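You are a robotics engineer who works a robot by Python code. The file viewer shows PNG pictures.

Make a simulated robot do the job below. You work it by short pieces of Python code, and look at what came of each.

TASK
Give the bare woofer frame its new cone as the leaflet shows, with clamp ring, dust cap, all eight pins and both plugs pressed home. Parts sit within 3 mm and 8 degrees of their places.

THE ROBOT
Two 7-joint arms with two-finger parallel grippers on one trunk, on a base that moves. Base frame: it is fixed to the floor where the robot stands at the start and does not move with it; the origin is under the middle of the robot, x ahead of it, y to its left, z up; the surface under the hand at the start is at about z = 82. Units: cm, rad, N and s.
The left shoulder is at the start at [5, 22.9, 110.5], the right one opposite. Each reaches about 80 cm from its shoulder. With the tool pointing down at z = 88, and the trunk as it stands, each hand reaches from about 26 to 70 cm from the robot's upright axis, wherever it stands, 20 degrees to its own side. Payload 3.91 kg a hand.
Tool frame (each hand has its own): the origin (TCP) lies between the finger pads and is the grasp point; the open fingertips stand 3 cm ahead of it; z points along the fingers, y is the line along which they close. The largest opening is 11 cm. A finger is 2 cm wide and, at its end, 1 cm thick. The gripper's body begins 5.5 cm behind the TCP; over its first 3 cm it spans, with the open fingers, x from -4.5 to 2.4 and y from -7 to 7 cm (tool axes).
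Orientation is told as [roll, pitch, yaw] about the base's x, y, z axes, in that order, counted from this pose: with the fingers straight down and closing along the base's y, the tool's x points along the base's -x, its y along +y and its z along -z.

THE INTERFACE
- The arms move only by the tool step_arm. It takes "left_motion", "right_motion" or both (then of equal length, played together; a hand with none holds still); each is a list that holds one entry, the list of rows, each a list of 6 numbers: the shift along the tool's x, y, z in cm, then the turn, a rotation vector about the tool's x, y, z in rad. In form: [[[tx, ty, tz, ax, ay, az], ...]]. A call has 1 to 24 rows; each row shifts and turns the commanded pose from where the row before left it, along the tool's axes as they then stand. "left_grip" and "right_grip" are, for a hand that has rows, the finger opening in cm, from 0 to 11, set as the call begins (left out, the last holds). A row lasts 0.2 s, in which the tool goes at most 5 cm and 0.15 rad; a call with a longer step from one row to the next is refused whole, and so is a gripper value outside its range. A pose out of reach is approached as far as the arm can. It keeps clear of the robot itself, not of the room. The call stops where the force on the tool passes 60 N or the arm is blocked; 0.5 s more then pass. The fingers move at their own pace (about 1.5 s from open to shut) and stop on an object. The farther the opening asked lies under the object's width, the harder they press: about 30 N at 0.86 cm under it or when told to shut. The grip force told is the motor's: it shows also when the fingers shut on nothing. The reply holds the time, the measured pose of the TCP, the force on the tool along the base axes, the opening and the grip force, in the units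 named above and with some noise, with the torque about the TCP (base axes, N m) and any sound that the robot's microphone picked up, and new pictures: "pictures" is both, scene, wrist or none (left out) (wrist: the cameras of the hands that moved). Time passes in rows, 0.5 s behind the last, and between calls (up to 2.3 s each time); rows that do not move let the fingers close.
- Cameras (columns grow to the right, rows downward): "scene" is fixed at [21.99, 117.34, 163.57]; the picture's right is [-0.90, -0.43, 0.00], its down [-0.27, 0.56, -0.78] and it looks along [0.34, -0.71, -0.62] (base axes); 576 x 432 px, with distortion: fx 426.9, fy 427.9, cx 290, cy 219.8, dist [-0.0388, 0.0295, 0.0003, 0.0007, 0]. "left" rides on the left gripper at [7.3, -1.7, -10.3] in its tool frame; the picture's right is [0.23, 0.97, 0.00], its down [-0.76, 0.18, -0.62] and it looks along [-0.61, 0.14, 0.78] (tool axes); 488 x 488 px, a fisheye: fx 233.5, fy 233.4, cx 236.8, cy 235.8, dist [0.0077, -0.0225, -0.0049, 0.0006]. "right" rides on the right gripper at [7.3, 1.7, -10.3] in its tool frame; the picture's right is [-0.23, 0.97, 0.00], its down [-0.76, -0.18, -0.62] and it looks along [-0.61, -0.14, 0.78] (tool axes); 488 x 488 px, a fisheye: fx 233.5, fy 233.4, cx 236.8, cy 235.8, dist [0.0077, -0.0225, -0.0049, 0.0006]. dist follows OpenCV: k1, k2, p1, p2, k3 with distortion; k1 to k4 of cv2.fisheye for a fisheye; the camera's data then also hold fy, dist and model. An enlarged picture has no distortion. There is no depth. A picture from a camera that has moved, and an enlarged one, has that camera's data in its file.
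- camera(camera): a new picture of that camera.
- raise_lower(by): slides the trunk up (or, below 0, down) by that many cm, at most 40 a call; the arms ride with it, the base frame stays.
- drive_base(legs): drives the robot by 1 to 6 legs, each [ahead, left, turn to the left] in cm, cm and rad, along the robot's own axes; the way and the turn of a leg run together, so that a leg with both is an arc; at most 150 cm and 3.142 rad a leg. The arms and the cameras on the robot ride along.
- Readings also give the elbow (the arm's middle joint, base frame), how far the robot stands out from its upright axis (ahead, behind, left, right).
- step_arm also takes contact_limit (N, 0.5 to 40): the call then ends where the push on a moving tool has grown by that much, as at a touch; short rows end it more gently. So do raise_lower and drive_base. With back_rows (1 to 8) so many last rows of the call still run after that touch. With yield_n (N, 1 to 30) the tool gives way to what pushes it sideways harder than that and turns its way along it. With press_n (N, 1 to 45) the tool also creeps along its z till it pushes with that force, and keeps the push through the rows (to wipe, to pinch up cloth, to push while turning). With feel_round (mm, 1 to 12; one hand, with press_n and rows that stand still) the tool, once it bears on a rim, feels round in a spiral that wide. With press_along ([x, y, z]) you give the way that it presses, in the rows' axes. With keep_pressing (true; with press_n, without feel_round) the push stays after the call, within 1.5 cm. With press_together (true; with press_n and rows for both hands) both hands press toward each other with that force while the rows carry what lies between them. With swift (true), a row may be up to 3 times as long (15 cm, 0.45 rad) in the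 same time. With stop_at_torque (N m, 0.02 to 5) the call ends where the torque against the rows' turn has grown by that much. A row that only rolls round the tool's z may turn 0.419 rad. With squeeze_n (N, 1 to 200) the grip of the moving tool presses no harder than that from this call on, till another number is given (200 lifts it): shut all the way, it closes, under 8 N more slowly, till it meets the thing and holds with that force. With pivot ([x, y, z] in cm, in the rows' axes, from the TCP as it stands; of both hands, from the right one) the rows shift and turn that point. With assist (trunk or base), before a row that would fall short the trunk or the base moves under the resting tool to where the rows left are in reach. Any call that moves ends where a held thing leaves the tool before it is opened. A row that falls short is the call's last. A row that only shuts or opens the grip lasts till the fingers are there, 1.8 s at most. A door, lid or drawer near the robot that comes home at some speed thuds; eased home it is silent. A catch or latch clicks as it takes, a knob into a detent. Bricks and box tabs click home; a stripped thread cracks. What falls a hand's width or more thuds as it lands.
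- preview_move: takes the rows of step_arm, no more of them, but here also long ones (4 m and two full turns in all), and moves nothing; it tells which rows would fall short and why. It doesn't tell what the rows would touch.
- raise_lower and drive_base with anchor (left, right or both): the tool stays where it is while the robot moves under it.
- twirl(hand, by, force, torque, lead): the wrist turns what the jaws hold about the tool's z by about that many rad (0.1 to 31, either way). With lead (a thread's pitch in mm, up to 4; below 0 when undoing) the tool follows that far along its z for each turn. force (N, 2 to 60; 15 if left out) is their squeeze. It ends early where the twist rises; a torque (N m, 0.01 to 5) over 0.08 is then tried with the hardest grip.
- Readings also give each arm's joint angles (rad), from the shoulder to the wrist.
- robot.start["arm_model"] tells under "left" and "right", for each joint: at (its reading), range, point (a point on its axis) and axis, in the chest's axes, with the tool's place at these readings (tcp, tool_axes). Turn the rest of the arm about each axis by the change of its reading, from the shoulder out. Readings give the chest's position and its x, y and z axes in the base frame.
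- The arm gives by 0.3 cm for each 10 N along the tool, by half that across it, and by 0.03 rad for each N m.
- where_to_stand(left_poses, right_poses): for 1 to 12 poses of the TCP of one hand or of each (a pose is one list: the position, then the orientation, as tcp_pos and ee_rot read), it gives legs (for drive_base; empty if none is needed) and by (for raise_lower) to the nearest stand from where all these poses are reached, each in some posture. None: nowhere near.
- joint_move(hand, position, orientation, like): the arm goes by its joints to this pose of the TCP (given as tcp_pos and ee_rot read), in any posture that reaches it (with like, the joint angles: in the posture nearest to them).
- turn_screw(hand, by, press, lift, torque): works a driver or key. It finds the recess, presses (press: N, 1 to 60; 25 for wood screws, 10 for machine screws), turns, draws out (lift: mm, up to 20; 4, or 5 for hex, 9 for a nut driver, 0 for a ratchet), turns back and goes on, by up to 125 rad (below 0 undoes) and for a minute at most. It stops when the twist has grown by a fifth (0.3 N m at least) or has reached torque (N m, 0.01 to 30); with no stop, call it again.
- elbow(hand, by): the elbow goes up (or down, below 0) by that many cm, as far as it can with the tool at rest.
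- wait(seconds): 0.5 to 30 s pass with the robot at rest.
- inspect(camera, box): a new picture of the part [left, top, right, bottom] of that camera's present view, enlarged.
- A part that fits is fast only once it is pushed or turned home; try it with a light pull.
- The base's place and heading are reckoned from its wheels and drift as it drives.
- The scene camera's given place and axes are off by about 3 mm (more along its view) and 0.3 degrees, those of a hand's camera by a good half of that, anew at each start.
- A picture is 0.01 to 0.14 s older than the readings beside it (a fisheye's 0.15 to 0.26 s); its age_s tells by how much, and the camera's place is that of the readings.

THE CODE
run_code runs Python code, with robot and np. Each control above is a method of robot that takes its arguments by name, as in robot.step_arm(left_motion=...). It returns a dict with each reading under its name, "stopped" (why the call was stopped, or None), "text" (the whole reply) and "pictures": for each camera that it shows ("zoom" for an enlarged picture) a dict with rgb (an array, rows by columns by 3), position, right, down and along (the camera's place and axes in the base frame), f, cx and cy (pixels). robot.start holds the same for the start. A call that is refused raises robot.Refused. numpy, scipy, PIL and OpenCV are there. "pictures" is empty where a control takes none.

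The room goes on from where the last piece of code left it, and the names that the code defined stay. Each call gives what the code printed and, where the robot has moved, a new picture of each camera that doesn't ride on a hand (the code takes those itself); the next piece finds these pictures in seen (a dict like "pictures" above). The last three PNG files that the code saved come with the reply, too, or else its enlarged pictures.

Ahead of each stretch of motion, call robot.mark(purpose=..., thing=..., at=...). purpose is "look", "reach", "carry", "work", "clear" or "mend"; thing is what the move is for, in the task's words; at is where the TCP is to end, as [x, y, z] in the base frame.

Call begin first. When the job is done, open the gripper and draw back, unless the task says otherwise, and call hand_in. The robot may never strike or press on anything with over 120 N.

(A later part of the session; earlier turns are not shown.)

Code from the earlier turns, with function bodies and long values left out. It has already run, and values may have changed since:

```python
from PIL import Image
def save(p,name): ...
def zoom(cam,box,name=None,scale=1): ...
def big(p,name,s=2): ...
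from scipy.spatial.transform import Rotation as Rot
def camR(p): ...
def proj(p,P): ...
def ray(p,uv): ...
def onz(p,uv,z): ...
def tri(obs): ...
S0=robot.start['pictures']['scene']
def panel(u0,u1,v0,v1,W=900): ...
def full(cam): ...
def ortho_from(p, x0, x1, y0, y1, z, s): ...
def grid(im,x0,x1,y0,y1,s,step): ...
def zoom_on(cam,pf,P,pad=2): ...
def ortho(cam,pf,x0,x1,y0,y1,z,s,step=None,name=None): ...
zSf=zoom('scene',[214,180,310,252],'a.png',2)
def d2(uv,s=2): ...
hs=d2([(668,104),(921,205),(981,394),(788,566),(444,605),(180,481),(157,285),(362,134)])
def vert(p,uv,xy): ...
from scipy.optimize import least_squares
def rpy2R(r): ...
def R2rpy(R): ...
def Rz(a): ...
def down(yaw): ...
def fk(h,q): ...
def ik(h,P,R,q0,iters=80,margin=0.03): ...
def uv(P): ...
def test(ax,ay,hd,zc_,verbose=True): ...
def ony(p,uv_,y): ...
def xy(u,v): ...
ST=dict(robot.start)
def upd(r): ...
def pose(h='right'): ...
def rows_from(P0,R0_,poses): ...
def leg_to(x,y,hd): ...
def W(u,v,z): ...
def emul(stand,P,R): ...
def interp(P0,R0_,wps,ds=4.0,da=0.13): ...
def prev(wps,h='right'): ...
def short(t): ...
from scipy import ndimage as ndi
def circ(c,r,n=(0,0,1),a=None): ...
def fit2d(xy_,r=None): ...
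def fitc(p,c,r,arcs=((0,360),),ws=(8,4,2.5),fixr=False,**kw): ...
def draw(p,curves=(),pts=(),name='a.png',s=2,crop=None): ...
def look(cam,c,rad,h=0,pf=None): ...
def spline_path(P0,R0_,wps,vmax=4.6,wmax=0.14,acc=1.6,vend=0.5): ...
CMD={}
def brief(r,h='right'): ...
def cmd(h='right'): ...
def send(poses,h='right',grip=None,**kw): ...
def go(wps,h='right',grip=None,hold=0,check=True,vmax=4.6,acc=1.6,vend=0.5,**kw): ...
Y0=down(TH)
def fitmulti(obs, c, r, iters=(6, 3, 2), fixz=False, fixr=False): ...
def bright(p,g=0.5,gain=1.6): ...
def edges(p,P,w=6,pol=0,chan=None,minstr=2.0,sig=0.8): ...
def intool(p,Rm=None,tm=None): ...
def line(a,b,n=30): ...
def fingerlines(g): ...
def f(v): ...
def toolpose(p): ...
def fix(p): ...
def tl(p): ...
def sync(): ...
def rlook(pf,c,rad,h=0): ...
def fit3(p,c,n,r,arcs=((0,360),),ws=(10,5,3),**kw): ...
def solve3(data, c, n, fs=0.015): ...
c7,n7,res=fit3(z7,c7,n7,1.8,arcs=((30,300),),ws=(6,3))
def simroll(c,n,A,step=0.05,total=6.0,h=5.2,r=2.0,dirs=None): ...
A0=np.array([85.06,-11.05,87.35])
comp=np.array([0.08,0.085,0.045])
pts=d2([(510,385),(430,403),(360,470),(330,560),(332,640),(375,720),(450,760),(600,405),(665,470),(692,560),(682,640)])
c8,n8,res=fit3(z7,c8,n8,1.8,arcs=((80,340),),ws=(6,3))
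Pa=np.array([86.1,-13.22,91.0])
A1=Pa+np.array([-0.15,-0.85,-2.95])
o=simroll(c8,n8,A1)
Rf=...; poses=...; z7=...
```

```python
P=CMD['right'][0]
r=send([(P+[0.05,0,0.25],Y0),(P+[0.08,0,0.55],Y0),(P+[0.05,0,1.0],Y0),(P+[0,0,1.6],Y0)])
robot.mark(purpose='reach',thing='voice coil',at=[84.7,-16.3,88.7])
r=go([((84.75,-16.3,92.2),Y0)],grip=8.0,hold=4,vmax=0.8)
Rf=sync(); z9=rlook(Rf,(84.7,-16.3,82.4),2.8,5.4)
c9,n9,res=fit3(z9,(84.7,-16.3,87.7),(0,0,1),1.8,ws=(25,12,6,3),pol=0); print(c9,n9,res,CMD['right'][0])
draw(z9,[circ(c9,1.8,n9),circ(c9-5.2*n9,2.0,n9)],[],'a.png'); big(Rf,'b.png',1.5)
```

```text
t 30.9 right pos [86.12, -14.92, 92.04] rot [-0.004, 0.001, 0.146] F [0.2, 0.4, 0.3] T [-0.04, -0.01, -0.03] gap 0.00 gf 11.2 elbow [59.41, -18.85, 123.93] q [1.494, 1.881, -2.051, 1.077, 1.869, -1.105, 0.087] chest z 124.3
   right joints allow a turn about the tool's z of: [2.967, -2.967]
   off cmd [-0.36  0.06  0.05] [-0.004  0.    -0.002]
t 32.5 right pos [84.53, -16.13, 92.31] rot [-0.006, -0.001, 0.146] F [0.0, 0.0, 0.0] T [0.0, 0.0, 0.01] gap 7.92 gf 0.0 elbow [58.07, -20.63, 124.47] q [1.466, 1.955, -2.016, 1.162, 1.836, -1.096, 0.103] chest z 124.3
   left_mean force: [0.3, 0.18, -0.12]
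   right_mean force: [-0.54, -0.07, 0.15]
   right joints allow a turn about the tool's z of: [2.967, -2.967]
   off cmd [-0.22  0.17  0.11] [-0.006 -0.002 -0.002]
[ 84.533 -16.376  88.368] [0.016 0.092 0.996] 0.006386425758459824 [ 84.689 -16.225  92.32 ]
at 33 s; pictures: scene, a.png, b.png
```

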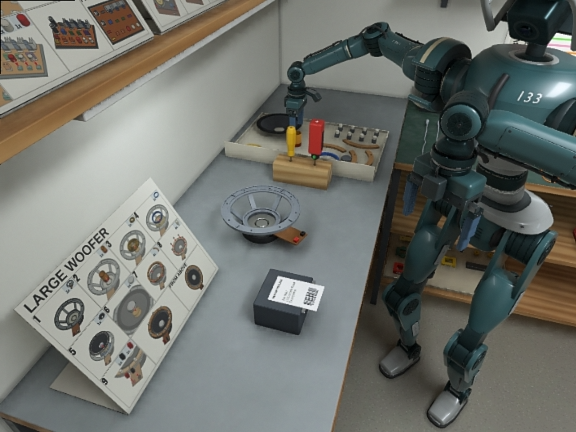

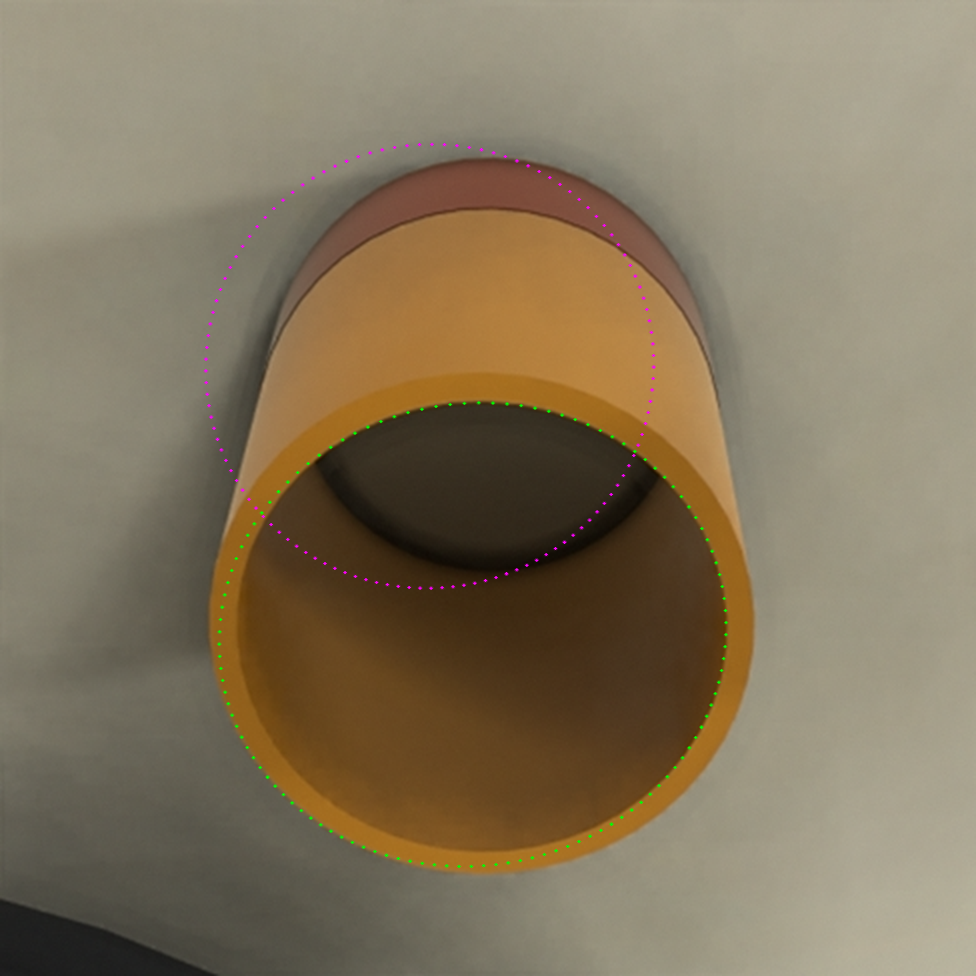

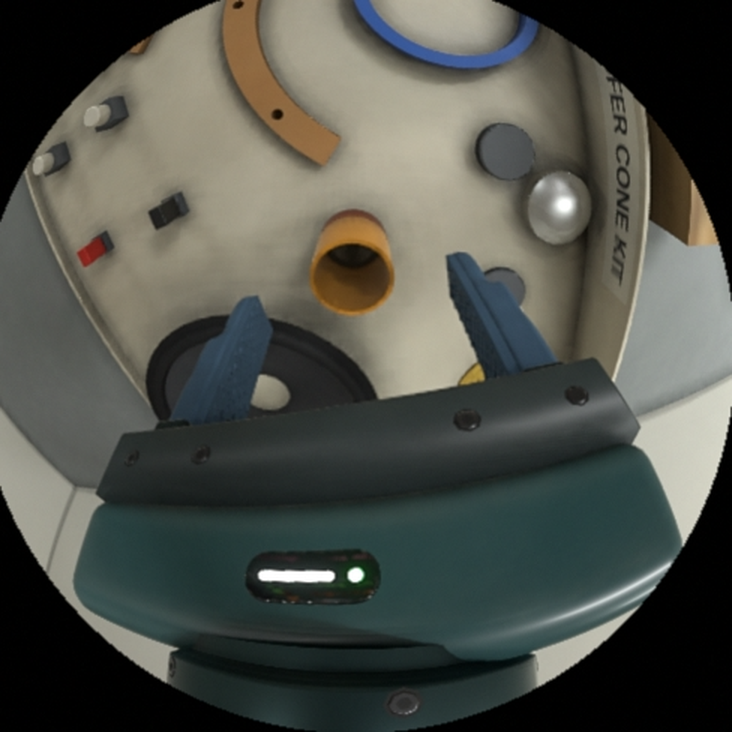

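```python
from scipy.optimize import minimize
def gradmag(p,sig):
    im=p['rgb'].astype(float); return np.sqrt(sum(ndi.gaussian_gradient_magnitude(im[...,k],sig)**2 for k in range(3))/3)
def ang(arcs,step=2.5): return [np.radians(np.linspace(a0,a1,max(8,int((a1-a0)/step)))) for a0,a1 in arcs]
def fitmodel(pics,c,curves,n=(0,0,1),free='xy',search=0.4,ws=(4,2.5,2),ret=False):
    # pics: picture or list; curves: list (or list per picture) of (radius,height,arcs)
    if isinstance(pics,dict): pics=[pics]; curves=[curves]
    c=np.array(c,float); n=np.array(n,float)/np.linalg.norm(n)
    if search:
        Gs=[np.sqrt(gradmag(p,1.5)) for p in pics]; best=(-1,None)
        Ps=[np.vstack([circ(c+h*n,r,n,np.concatenate(ang(arcs,5))) for r,h,arcs in cv]) for cv in curves]
        st=max(search/12,0.02); g=np.arange(-search,search+1e-6,st)
        for dx in g:
            for dy in g:
                s=sum(ndi.map_coordinates(G,proj(p,P+[dx,dy,0])[:,::-1].T,order=1,mode='constant').sum() for p,G,P in zip(pics,Gs,Ps))
                if s>best[0]: best=(s,(dx,dy,0))
        c=c+best[1]
    for w in ws:
        data=[]
        for p,cv in zip(pics,curves):
            for r,h,arcs in cv:
                es=[edges(p,circ(c+h*n,r,n,a),w) for a in ang(arcs)]; e=np.vstack([x[ok] for x,ok in es])
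                if len(e): data.append((p,ray(p,e),r,h))
        def un_(v):
            m=n+np.array([v[3],v[4],0])*('n' in free); return c+v[:3]*[1,1,'z' in free],m/np.linalg.norm(m)
        def f(v):
            c1,m=un_(v); out=[1e-4*v]
            for p,d,r,h in data:
                k=c1+h*m; t=((k-p['position'])@m)/(d@m); out.append(np.linalg.norm(p['position']+d*t[:,None]-k,axis=1)-r)
            return np.concatenate(out)
        o=least_squares(f,np.zeros(5),loss='cauchy',f_scale=0.012); c,n=un_(o.x)
    return c,n,float(np.median(np.abs(o.fun[5:])))
def mcurves(c,n,curves): return [circ(np.array(c)+h*np.array(n),r,n,np.concatenate(ang(arcs,3))) for r,h,arcs in curves]
ALL=((0,360),)
coilM=[(1.8,0,ALL),(2.0,0,ALL)]
c9,n9,res=fitmodel(z9,(84.7,-16.3,87.7),coilM,free='xyzn'); print(c9,n9,res)
for hh in (5.1,5.2,5.3): print(hh,fitmodel(z9,c9-[0,0,hh],[(2.02,0,((140,240),))],search=0,ws=(8,4)))
zd=rlook(Rf,(79,-7.2,83.2),2.5); print('disc',fitc(zd,(79.1,-7.2,83.2),1.66,ws=(15,8,3))[:3])
zk9=rlook(Rf,(96.8,-26,85),10); zpl9=rlook(Rf,(81,-31,82.4),5,3)
c9,_,_=fitmodel(z9,c9,coilM,free='xyz',search=0); print(c9)
r=go([((c9[0],c9[1],91.4),Y0),((c9[0],c9[1],c9[2]+1.0),Y0)],vmax=1.0,contact_limit=4)
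Rf=sync(); z9=rlook(Rf,c9-[0,0,5.2],3.2,5.4); c10,_,res=fitmodel(z9,c9,coilM,free='xyz'); print(c10,res,'tcp',CMD['right'][0]); draw(z9,mcurves(c10,(0,0,1),coilM),[],'a.png')
```

```text
[ 84.746 -16.354  87.805] [-0.001  0.002  1.   ] 0.001164026693211584
5.1 (array([ 84.751, -16.356,  82.705]), array([0., 0., 1.]), 0.0013285114009531362)
5.2 (array([ 84.776, -16.361,  82.605]), array([0., 0., 1.]), 0.00131005802280737)
5.3 (array([ 84.802, -16.366,  82.505]), array([0., 0., 1.]), 0.0014893320195108473)
disc (array([79.269, -7.265, 83.2  ]), 1.6593280443505432, 0.008147496125038622)
[ 84.744 -16.355  87.809]
t 34.4 right pos [84.56, -16.28, 88.8] rot [0.001, 0.003, 0.146] F [-0.6, 0.6, -0.3] T [-0.02, -0.02, -0.01] gap 7.92 gf 0.0 elbow [59.38, -19.42, 123.41] q [1.534, 1.888, -2.204, 1.082, 1.937, -1.002, 0.047] chest z 124.3
   right joints allow a turn about the tool's z of: [2.967, -2.967]
   off cmd [-0.18  0.07 -0.01] [ 0.001  0.003 -0.002]
[ 84.702 -16.263  87.673] 0.0017140149675463068 tcp [ 84.735 -16.215  88.916]
at 34 s; pictures: scene, a.png
```

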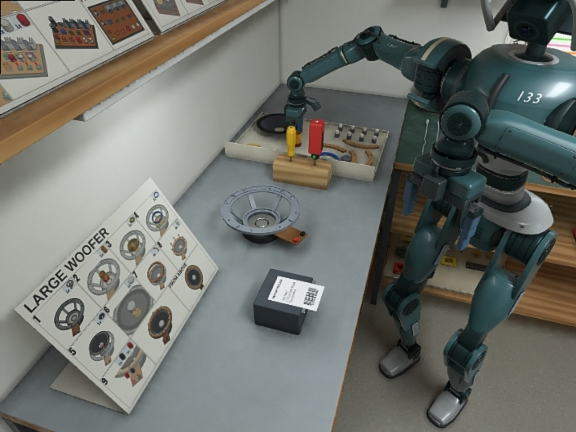

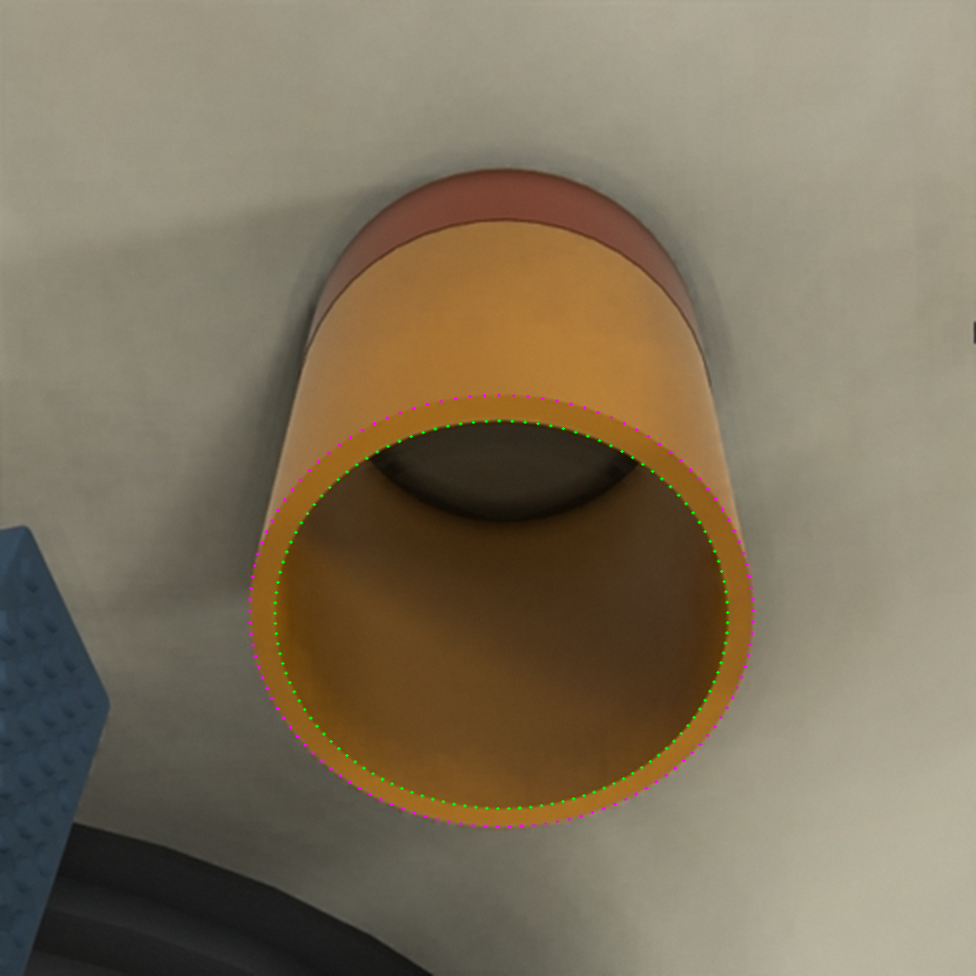

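```python
def grip(g,sq=None,h='right'):
    kw={} if sq is None else {'squeeze_n':sq}
    return send([cmd(h)],h,grip=g,**kw)
r=grip(0,12)
if 3.6<r['right_finger_gap']<4.2:
    robot.mark(purpose='carry',thing='voice coil',at=[71.3,33.7,90.7])
    Rf=sync(); z9=rlook(Rf,c10-[0,0,5.2],3.2,5.4); big(z9,'a.png')
    P=CMD['right'][0]
    path=[(P+[0,0,5],Y0),(W(80,-26,107),Y0),(W(73,-14,114),Y0),(W(72,0,114),Y0),(W(74,14,108),Y0)]
    print(prev(path+[(np.array([71.3,33.7,99]),Y0)]))
    print(len(spline_path(*cmd(),path)))
```

```text
t 36.8 right pos [84.57, -16.31, 88.81] rot [0.005, 0.007, 0.145] F [-0.1, -0.1, 3.3] T [-0.03, 0.01, -0.01] gap 3.96 gf 10.1 elbow [59.38, -19.42, 123.41] q [1.539, 1.887, -2.211, 1.073, 1.95, -1.004, 0.037] chest z 124.3
   left_mean force: [-0.05, 0.02, -0.14]
   right_mean force: [-0.09, 0.04, 0.32]
   right joints allow a turn about the tool's z of: [2.967, -2.967]
   off cmd [-0.16 -0.1  -0.11] [ 0.006  0.006 -0.002]
every row is in reach
17
at 37 s; pictures: scene, a.png
```

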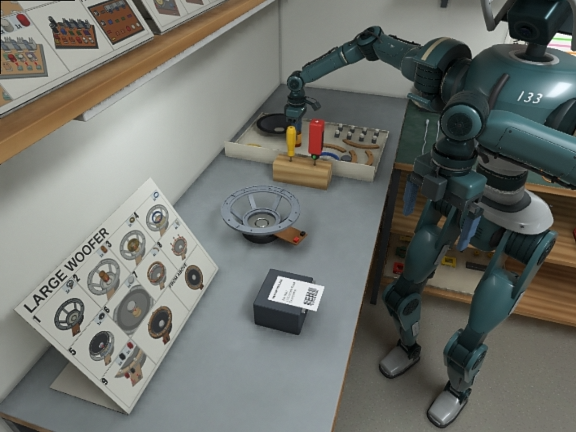

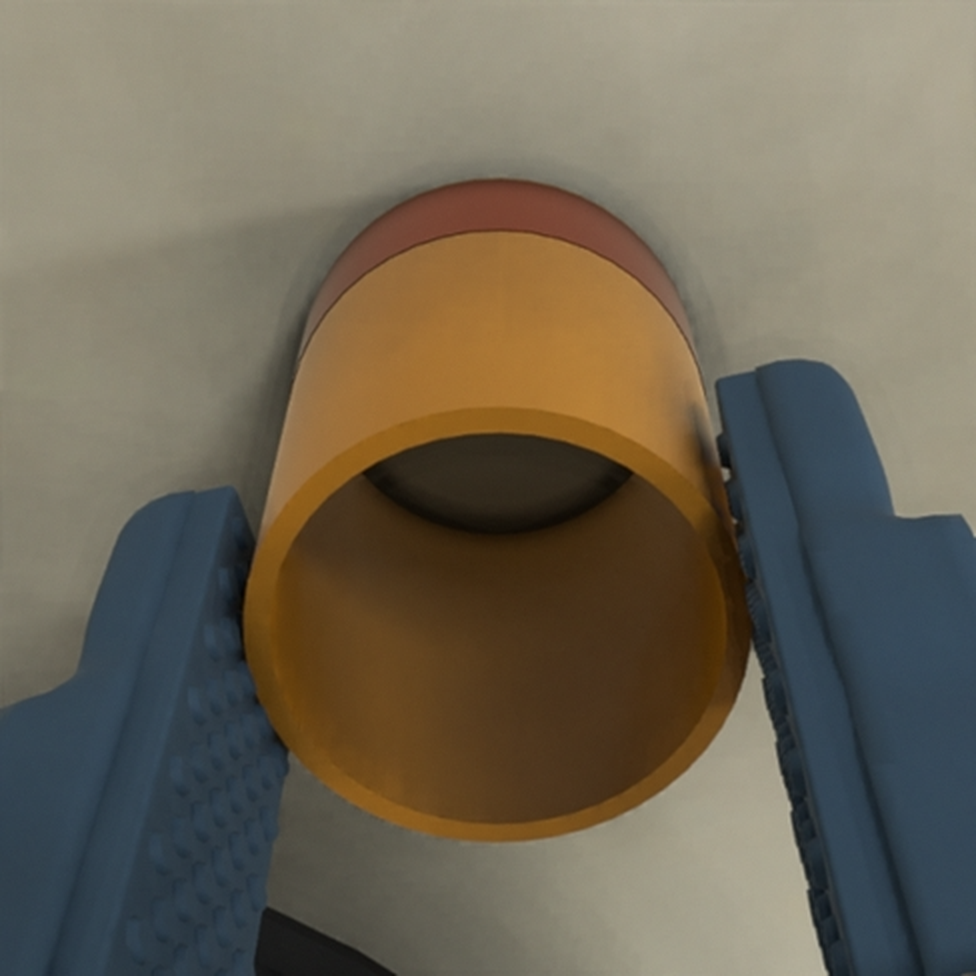

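```python
def chest():
    return np.array(ST['chest position'],float),np.array(ST['chest axes'],float).T
DRV=[(W(67.6,-7.2,104.9),2.9),(W(76.3,-7.5,101.6),1.9)]
def segdist(a,b,p):
    t=np.clip((p-a)@(b-a)/((b-a)@(b-a)),0,1); return np.linalg.norm(a+t*(b-a)-p)
def armclear(pts):
    d=[]
    for top,rad in DRV:
        for dz in (0,3,6,10):
            p=top-[0,0,dz]; d+= [segdist(pts[1],pts[3],p)-5.0-rad*0.7,segdist(pts[3],pts[5],p)-4.8-rad*0.7,np.linalg.norm(pts[3]-p)-6.9-rad*0.7]
    return min(d)
def simarm(poses,q=None):
    c0,Rc=chest(); q=np.array(q if q is not None else ST['right_joint angles'],float); mn=99; els=[]
    for P,R in poses:
        q,e,pts=ik('right',Rc.T@(P-c0),Rc.T@R,q); pw=pts@Rc.T+c0; mn=min(mn,armclear(pw)); els.append(pw[3])
    return q,mn,np.array(els),e
P=CMD['right'][0]
path=[(P+[0,0,5],Y0),(W(80,-26,107),Y0),(W(73,-14,114),Y0),(W(72.5,0,114),Y0),(W(75,18,109),Y0),(np.array([71.3,33.7,103]),Y0)]
poses=spline_path(*cmd(),path); q,mn,els,e=simarm(poses); print(len(poses),q,mn,els[-1])
print(simarm(interp(*poses[-1],[(np.array([71.3,33.7,90]),Y0)]),q)[:2])
if mn>3:
    r=go(path,hold=2)
    Rf=sync(); big(Rf,'a.png',2)
    zF1=rlook(Rf,(71.3,33.7,85.5),5.8,2); big(zF1,'b.png'); zF1w=rlook(Rf,(71.3,33.7,91),12.2,0)
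    zS=look('scene',(71.3,33.7,85),12,16); big(zS,'c.png')
```

```text
20 [ 1.126  1.034 -0.998  1.465  1.328 -1.725  1.314] 4.2536470827896835 [ 66.127   4.367 117.868]
(array([ 0.925,  0.965, -1.073,  1.336,  1.242, -1.438,  1.268]), np.float64(0.491137779828978))
t 41.2 right pos [71.01, 33.7, 103.09] rot [0.0, -0.001, 0.153] F [0.5, 0.1, 0.3] T [-0.05, 0.02, 0.02] gap 3.91 gf 10.5 elbow [66.49, 4.42, 118.37] q [1.126, 1.037, -1.012, 1.477, 1.332, -1.712, 1.319] chest z 124.6
   left_mean force: [-0.26, 0.34, 0.09]
   right_mean force: [0.0, 0.24, -0.19]
   right joints allow a turn about the tool's z of: [1.745, -4.189]
   off cmd [-0.29  0.    0.09] [ 0.    -0.001  0.005]
at 41 s; pictures: scene, a.png, b.png, c.png
```

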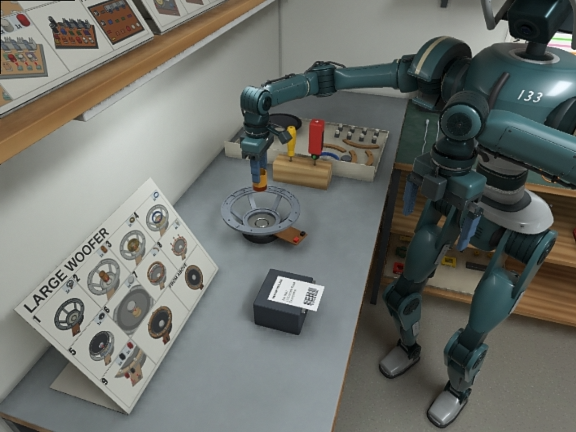

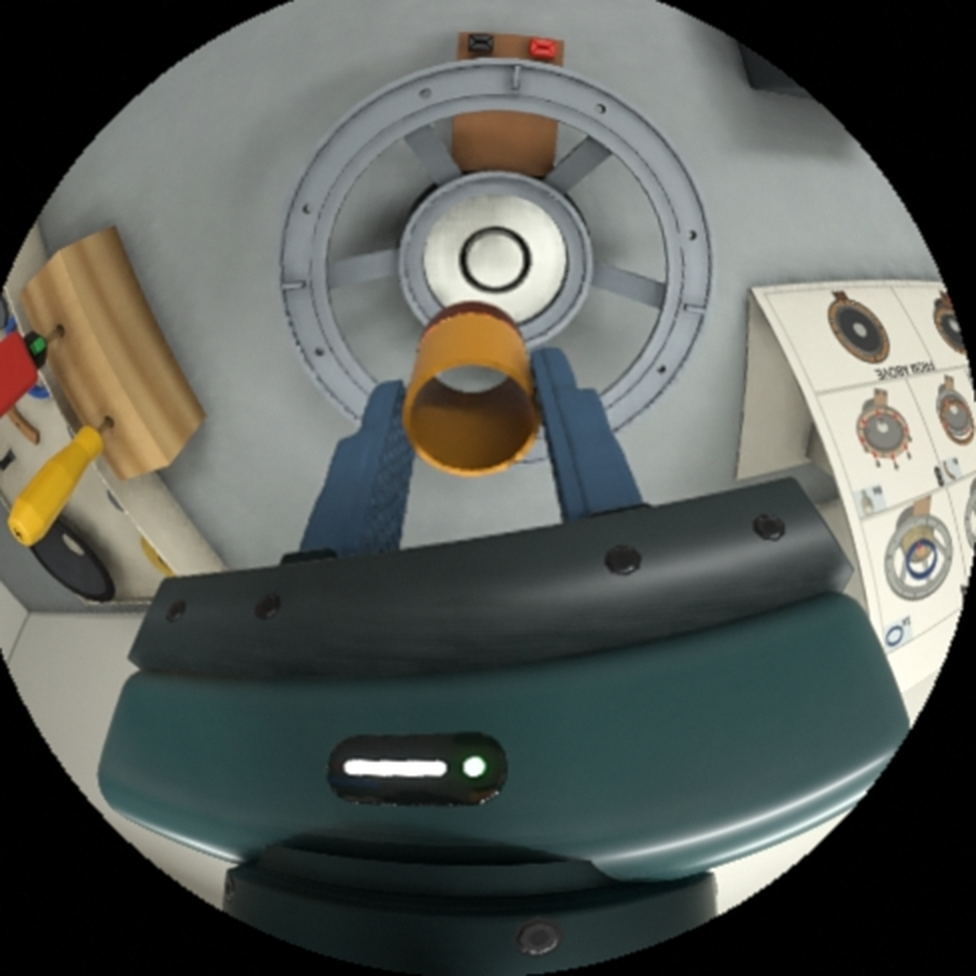

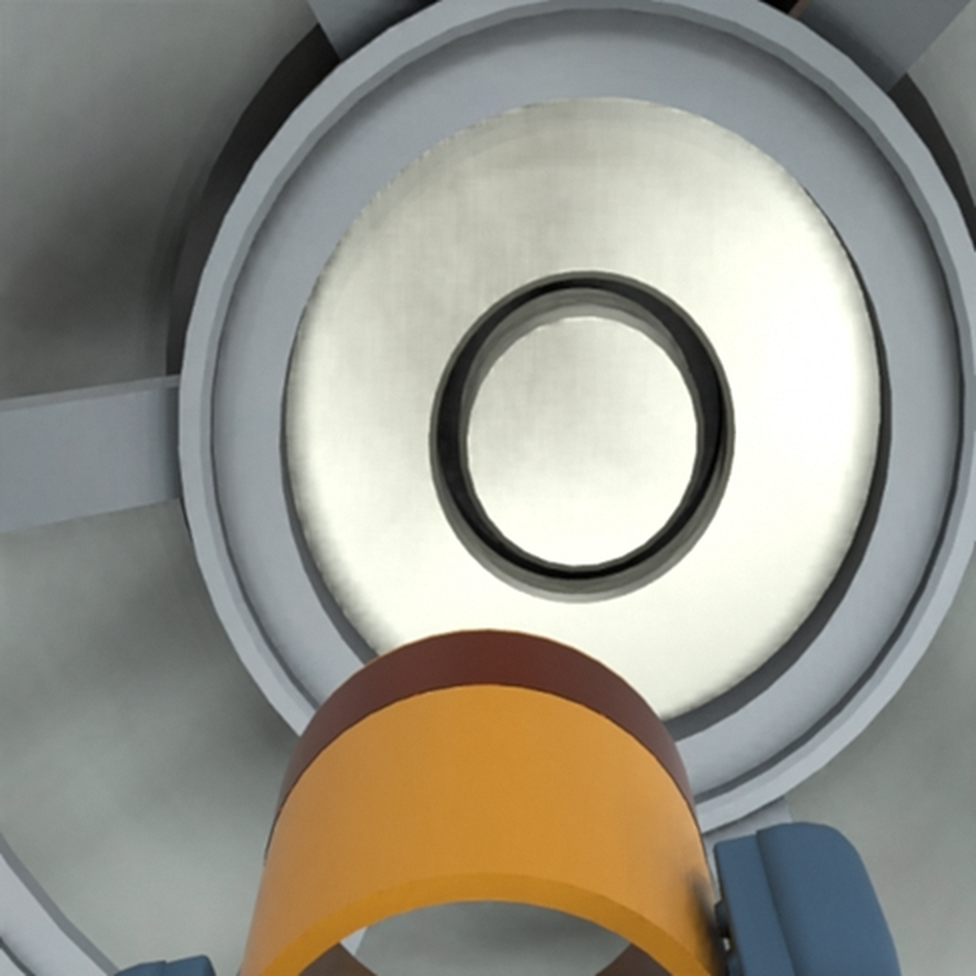

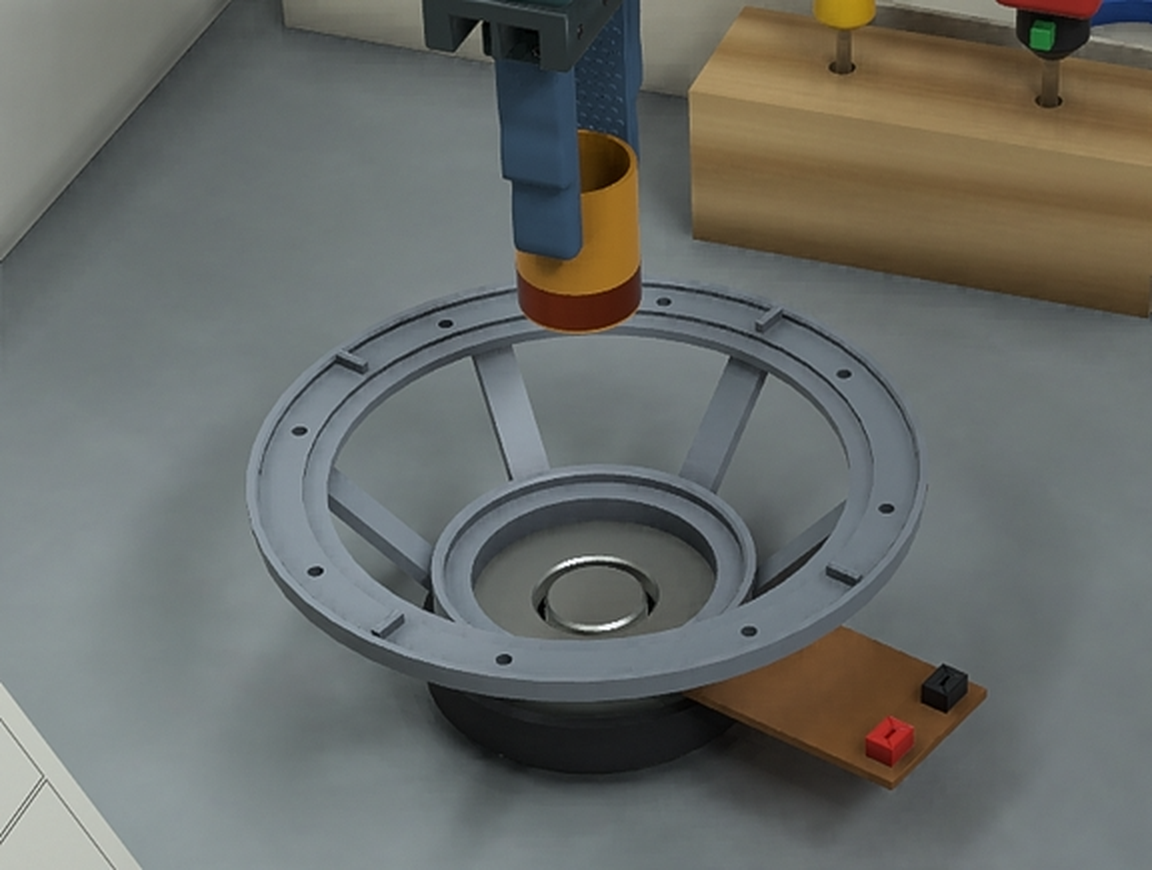

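```python
def hole(p,c,r=0.26,search=0.3):
    c,n,res=fitmodel(p,c,[(r,0,ALL)],search=search,ws=(3,2)); c,rr,res,_=fitc(p,c,r,ws=(2,2)); return c,rr
HS=np.array([hole(zSf,c,0.26,0.1)[0] for c in onz(zSf,hs,91.0)]); cS,rS,res=fit2d(HS[:,:2]); angS=np.degrees(np.arctan2(*(HS[:,:2]-cS).T[::-1])); print('scene',cS,rS,res,(angS%45).round(2),angS.round(1))
hp=[(425,93),(600,108),(693,235),(661,369),(320,352),(306,209)]
H1=[];ZH1=[]
for q in hp:
    c=onz(Rf,d2(q),91.0)[0]; z=rlook(Rf,c,1.6); c,rr=hole(z,c,0.26,0.25); H1.append(c); ZH1.append(z); print(c,rr)
H1=np.array(H1); c1,r1,res=fit2d(H1[:,:2]); a1=np.degrees(np.arctan2(*(H1[:,:2]-c1).T[::-1])); print('hand',c1,r1,res,(a1%45).round(2),a1.round(1))
Image.fromarray(np.hstack([draw(z,[circ(c,0.26)],name=None,s=1) for z,c in zip(ZH1[:3],H1[:3])])).save('a.png')
c0=onz(zF1,d2((583,441)),85.5)[0]; print(fitc(zF1,c0,1.6,ws=(6,3))[:3],fitc(zF1,c0,2.15,ws=(6,3))[:3])
Rf_F1=Rf
im=ortho_from(zF1w,59,83,23,47,91,40); Image.fromarray(grid(im,59,83,23,47,40,2)).save('b.png')
```

```text
scene [71.501 33.644] 10.08739311229851 0.006514978930916904 [13.56 13.5  13.52 13.58 13.6  13.51 13.51 13.56] [ -76.4 -121.5 -166.5  148.6  103.6   58.5   13.5  -31.4]
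[60.427 32.498 91.   ] 0.26572203868807
[61.418 40.161 91.   ] 0.2656495079108902
[67.538 44.88  91.   ] 0.264964785953528
[75.199 43.886 91.   ] 0.2626859766931318
[72.803 25.391 91.   ] 0.26377128271103406
[65.144 26.379 91.   ] 0.2653749045539492
hand [70.17  35.134] 10.093945480569046 0.0006839980329447215 [15.14 15.13 15.11 15.12 15.12 15.14] [-164.9  150.1  105.1   60.1  -74.9 -119.9]
(array([70.188, 35.134, 85.5  ]), 1.6331111528789528, 0.0023615546139558186) (array([70.185, 35.133, 85.5  ]), 2.1778131472258173, 0.0012031409723045616)
at 41 s; pictures: a.png, b.png
```

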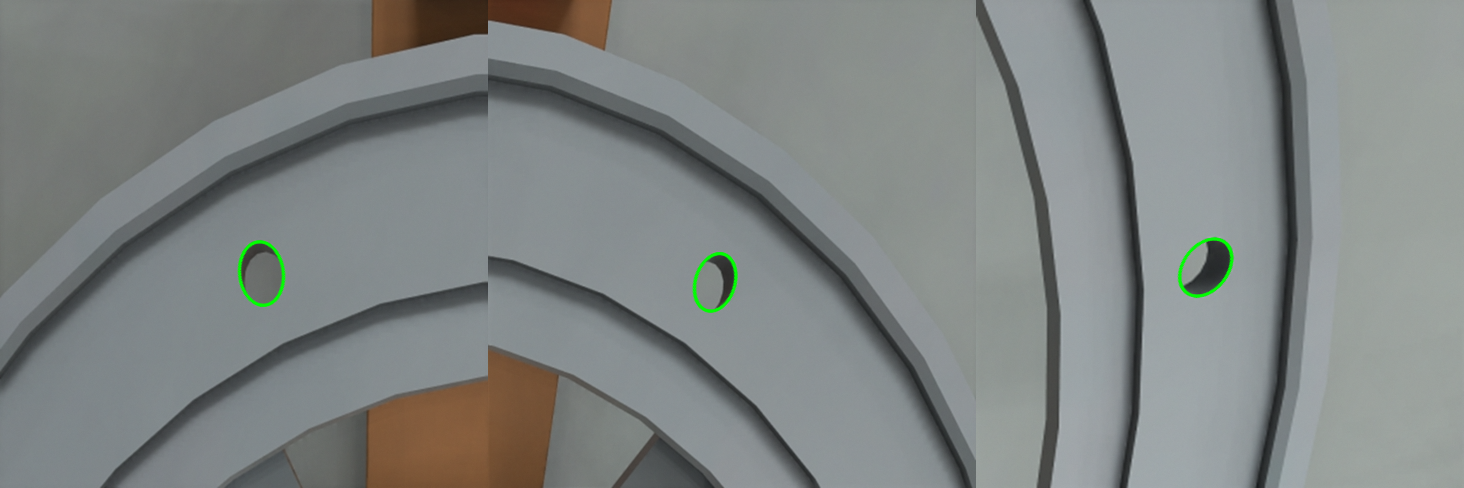

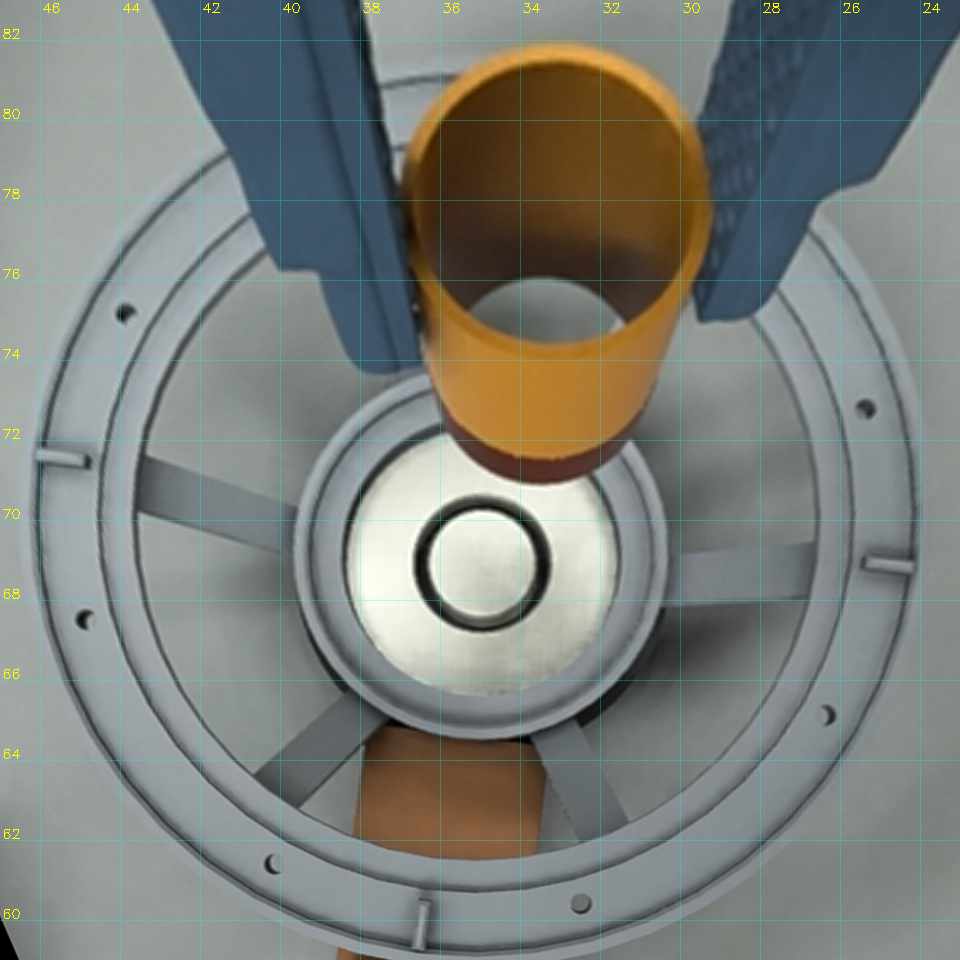

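```python
FC=np.array([70.175,35.134]); FA=np.radians(-7.375)
def fixS(p):
    q=dict(p); Q=Rz(np.radians(15.125-13.54)); q['position']=Q@(p['position']-[71.501,33.644,0])+[FC[0],FC[1],0]
    for k in('right','down','along'): q[k]=Q@p[k]
    return q
S1=fixS(S0)
def slook(c,rad,h=0):
    c=np.array(c,float); return fixS(zoom_on('scene',S1,np.vstack([circ(c,rad),circ(c+[0,0,h],rad)])))
hb=onz(Rf,d2([(60,331),(108,424)]),88.96); print(hb,[uv(p) for p in hb])
DRV=[(np.r_[hb[0,:2],104.9],2.9),(np.r_[hb[1,:2],101.6],1.9)]
zh=zoom('right',[190,140,280,245]); coilH=[(1.8,0,ALL),(2.0,0,ALL),(2.02,5.12,((-50,50),))]
ch,nh,res=fitmodel(tl(zh),(0,0,1.1),coilH[:2],free='xyzn'); print(ch,nh,res)
ch,nh,res=fitmodel(tl(zh),ch,coilH,n=nh,free='xyzn',search=0,ws=(6,3,2)); print(ch,nh,res); draw(tl(zh),mcurves(ch,nh,coilH),[],'a.png')
r=upd(robot.elbow(hand='right',by=9)); brief(r)
Rf=sync(); print(CMD['right'][0])
coil_b=ch+5.12*nh
def place_for(pt_tool,target,R): return np.array(target,float)-R@pt_tool
Pt=place_for(coil_b,(FC[0],FC[1],87.0),Y0); print(Pt)
poses=spline_path(*cmd(),[(np.r_[Pt[:2],98],Y0),(Pt,Y0)],vmax=2.5); print(simarm(poses+interp(Pt,Y0,[(Pt-[0,0,3],Y0)]))[:2])
```

```text
[[67.641  3.608 88.96 ]
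 [76.2    4.859 88.96 ]] [(np.float64(67.43671962477329), np.float64(-6.375424930636517)), (np.float64(76.08584416150048), np.float64(-6.397073610028284))]
[0.05  0.038 1.076] [-0.004 -0.003  1.   ] 0.0015095722225106911
[0.046 0.036 1.083] [-0.006 -0.002  1.   ] 0.001518303166611057
t 43.0 right pos [71.01, 33.68, 103.13] rot [0.0, -0.001, 0.152] F [0.5, 0.4, -0.8] T [-0.01, -0.02, -0.01] gap 3.91 gf 9.7 elbow [66.81, 4.18, 127.07] q [1.758, 1.072, -1.92, 1.477, 1.679, -1.395, 1.34] chest z 124.6
[ 71.098  33.666 103.108]
[70.192 35.111 93.203]
(array([ 1.498,  0.937, -1.977,  1.323,  1.647, -1.11 ,  1.342]), np.float64(9.281996424668208))
at 43 s; pictures: scene, a.png
```

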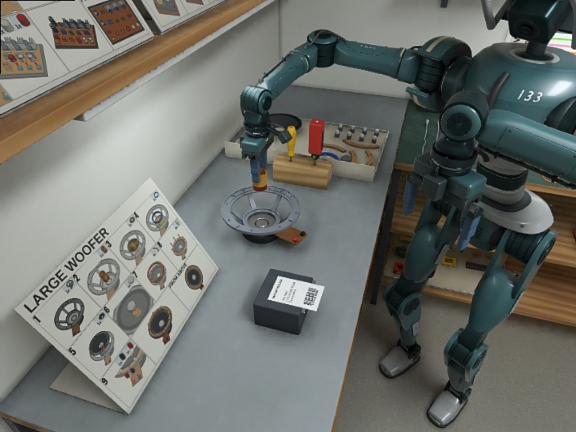

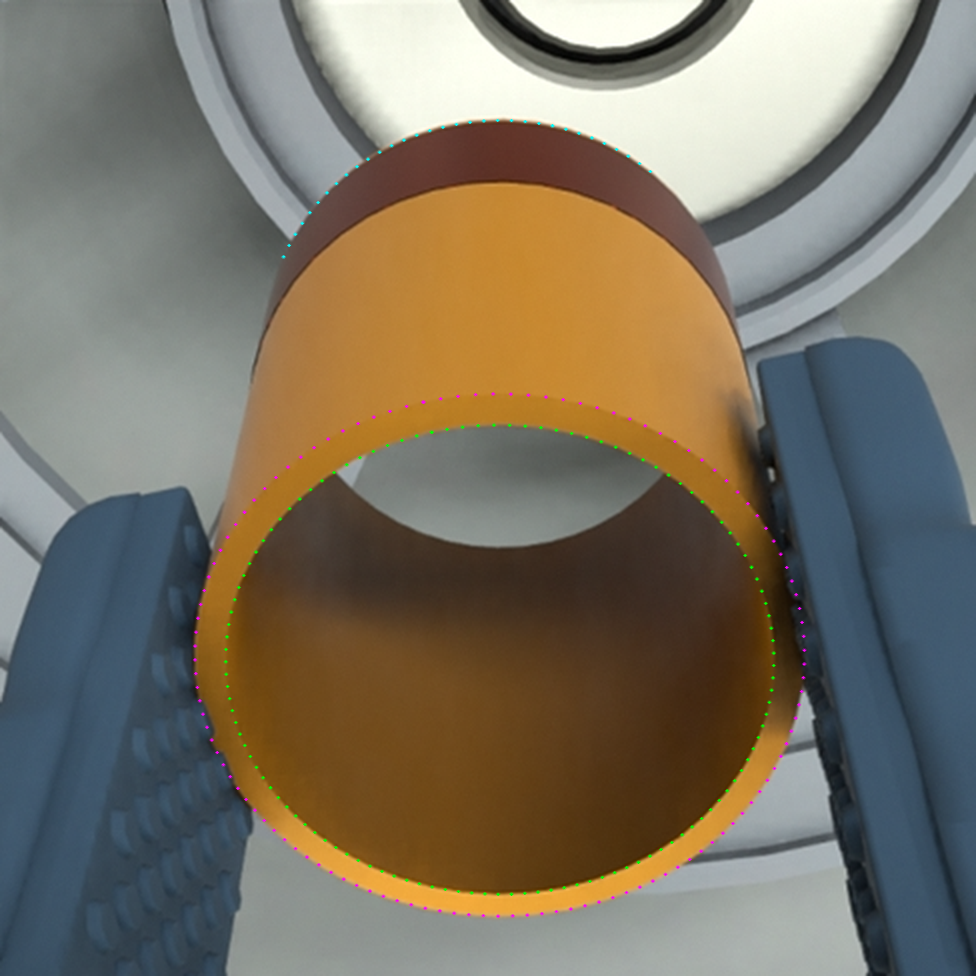

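```python
Pt=place_for(coil_b,(FC[0],FC[1],86.15),Y0)
r=go([(np.r_[Pt[:2],98],Y0),(Pt,Y0)],vmax=2.5,hold=2)
Rf=sync(); Pc,Rc_=CMD['right']; print(Pc,R2rpy(Rc_))
z=rlook(Rf,(*FC,85.5),5.6,2); zF2=z
H2=[]
for a in (-164.875,150.125):
    c=np.r_[FC+10.094*np.array([np.cos(np.radians(a)),np.sin(np.radians(a))]),91]; print(proj(Rf,c))
plateM=[(2.178,0,((110,250),))]
cp,_,res=fitmodel(z,(*FC,85.5),plateM,search=0.2); print('plate',cp,res)
# seat circles from the high view
for r0,z0 in ((3.95,86.6),(4.85,87.0),(5.25,87.1)):
    c,rr,res=fitmulti([(zF1,((60,300),),{}),(zF2,((60,300),),{})],(*FC,z0),r0,iters=(5,3,2)); print(r0,c,rr,res)
print('coil bottom',Pc+Rc_@coil_b)
draw(z,mcurves(cp,(0,0,1),plateM)+[circ(Pc+Rc_@coil_b,2.02)],[],'a.png'); big(slook((*FC,85.5),5,7),'b.png'); big(Rf,'c.png',1.5)
```

```text
t 44.7 right pos [70.04, 35.1, 92.26] rot [0.0, 0.0, 0.145] F [0.0, -0.1, -0.5] T [-0.02, -0.01, -0.01] gap 3.91 gf 10.6 elbow [66.22, 7.45, 123.22] q [1.553, 0.958, -1.981, 1.367, 1.651, -1.154, 1.361] chest z 124.5
   left_mean force: [-0.07, 0.33, 0.19]
   right_mean force: [0.06, 0.0, 0.18]
   right joints allow a turn about the tool's z of: [1.571, -4.363]
   off cmd [-0.15 -0.01 -0.09] [ 0.     0.    -0.003]
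[70.032 35.031 92.232] [-0.001 -0.001  0.145]
[[163.009  44.582]]
[[328.903  54.29 ]]
plate [70.333 34.968 85.5  ] 0.008642179878424638
3.95 [70.289 35.168 86.172] 4.035204926708772 0.022982007019075823
4.85 [70.453 35.105 86.506] 5.108626290374305 0.015711066017496833
5.25 [70.294 35.146 86.564] 5.3128515682994495 0.004096557867577566
coil bottom [70.024 35.049 86.029]
at 45 s; pictures: scene, a.png, b.png, c.png
```

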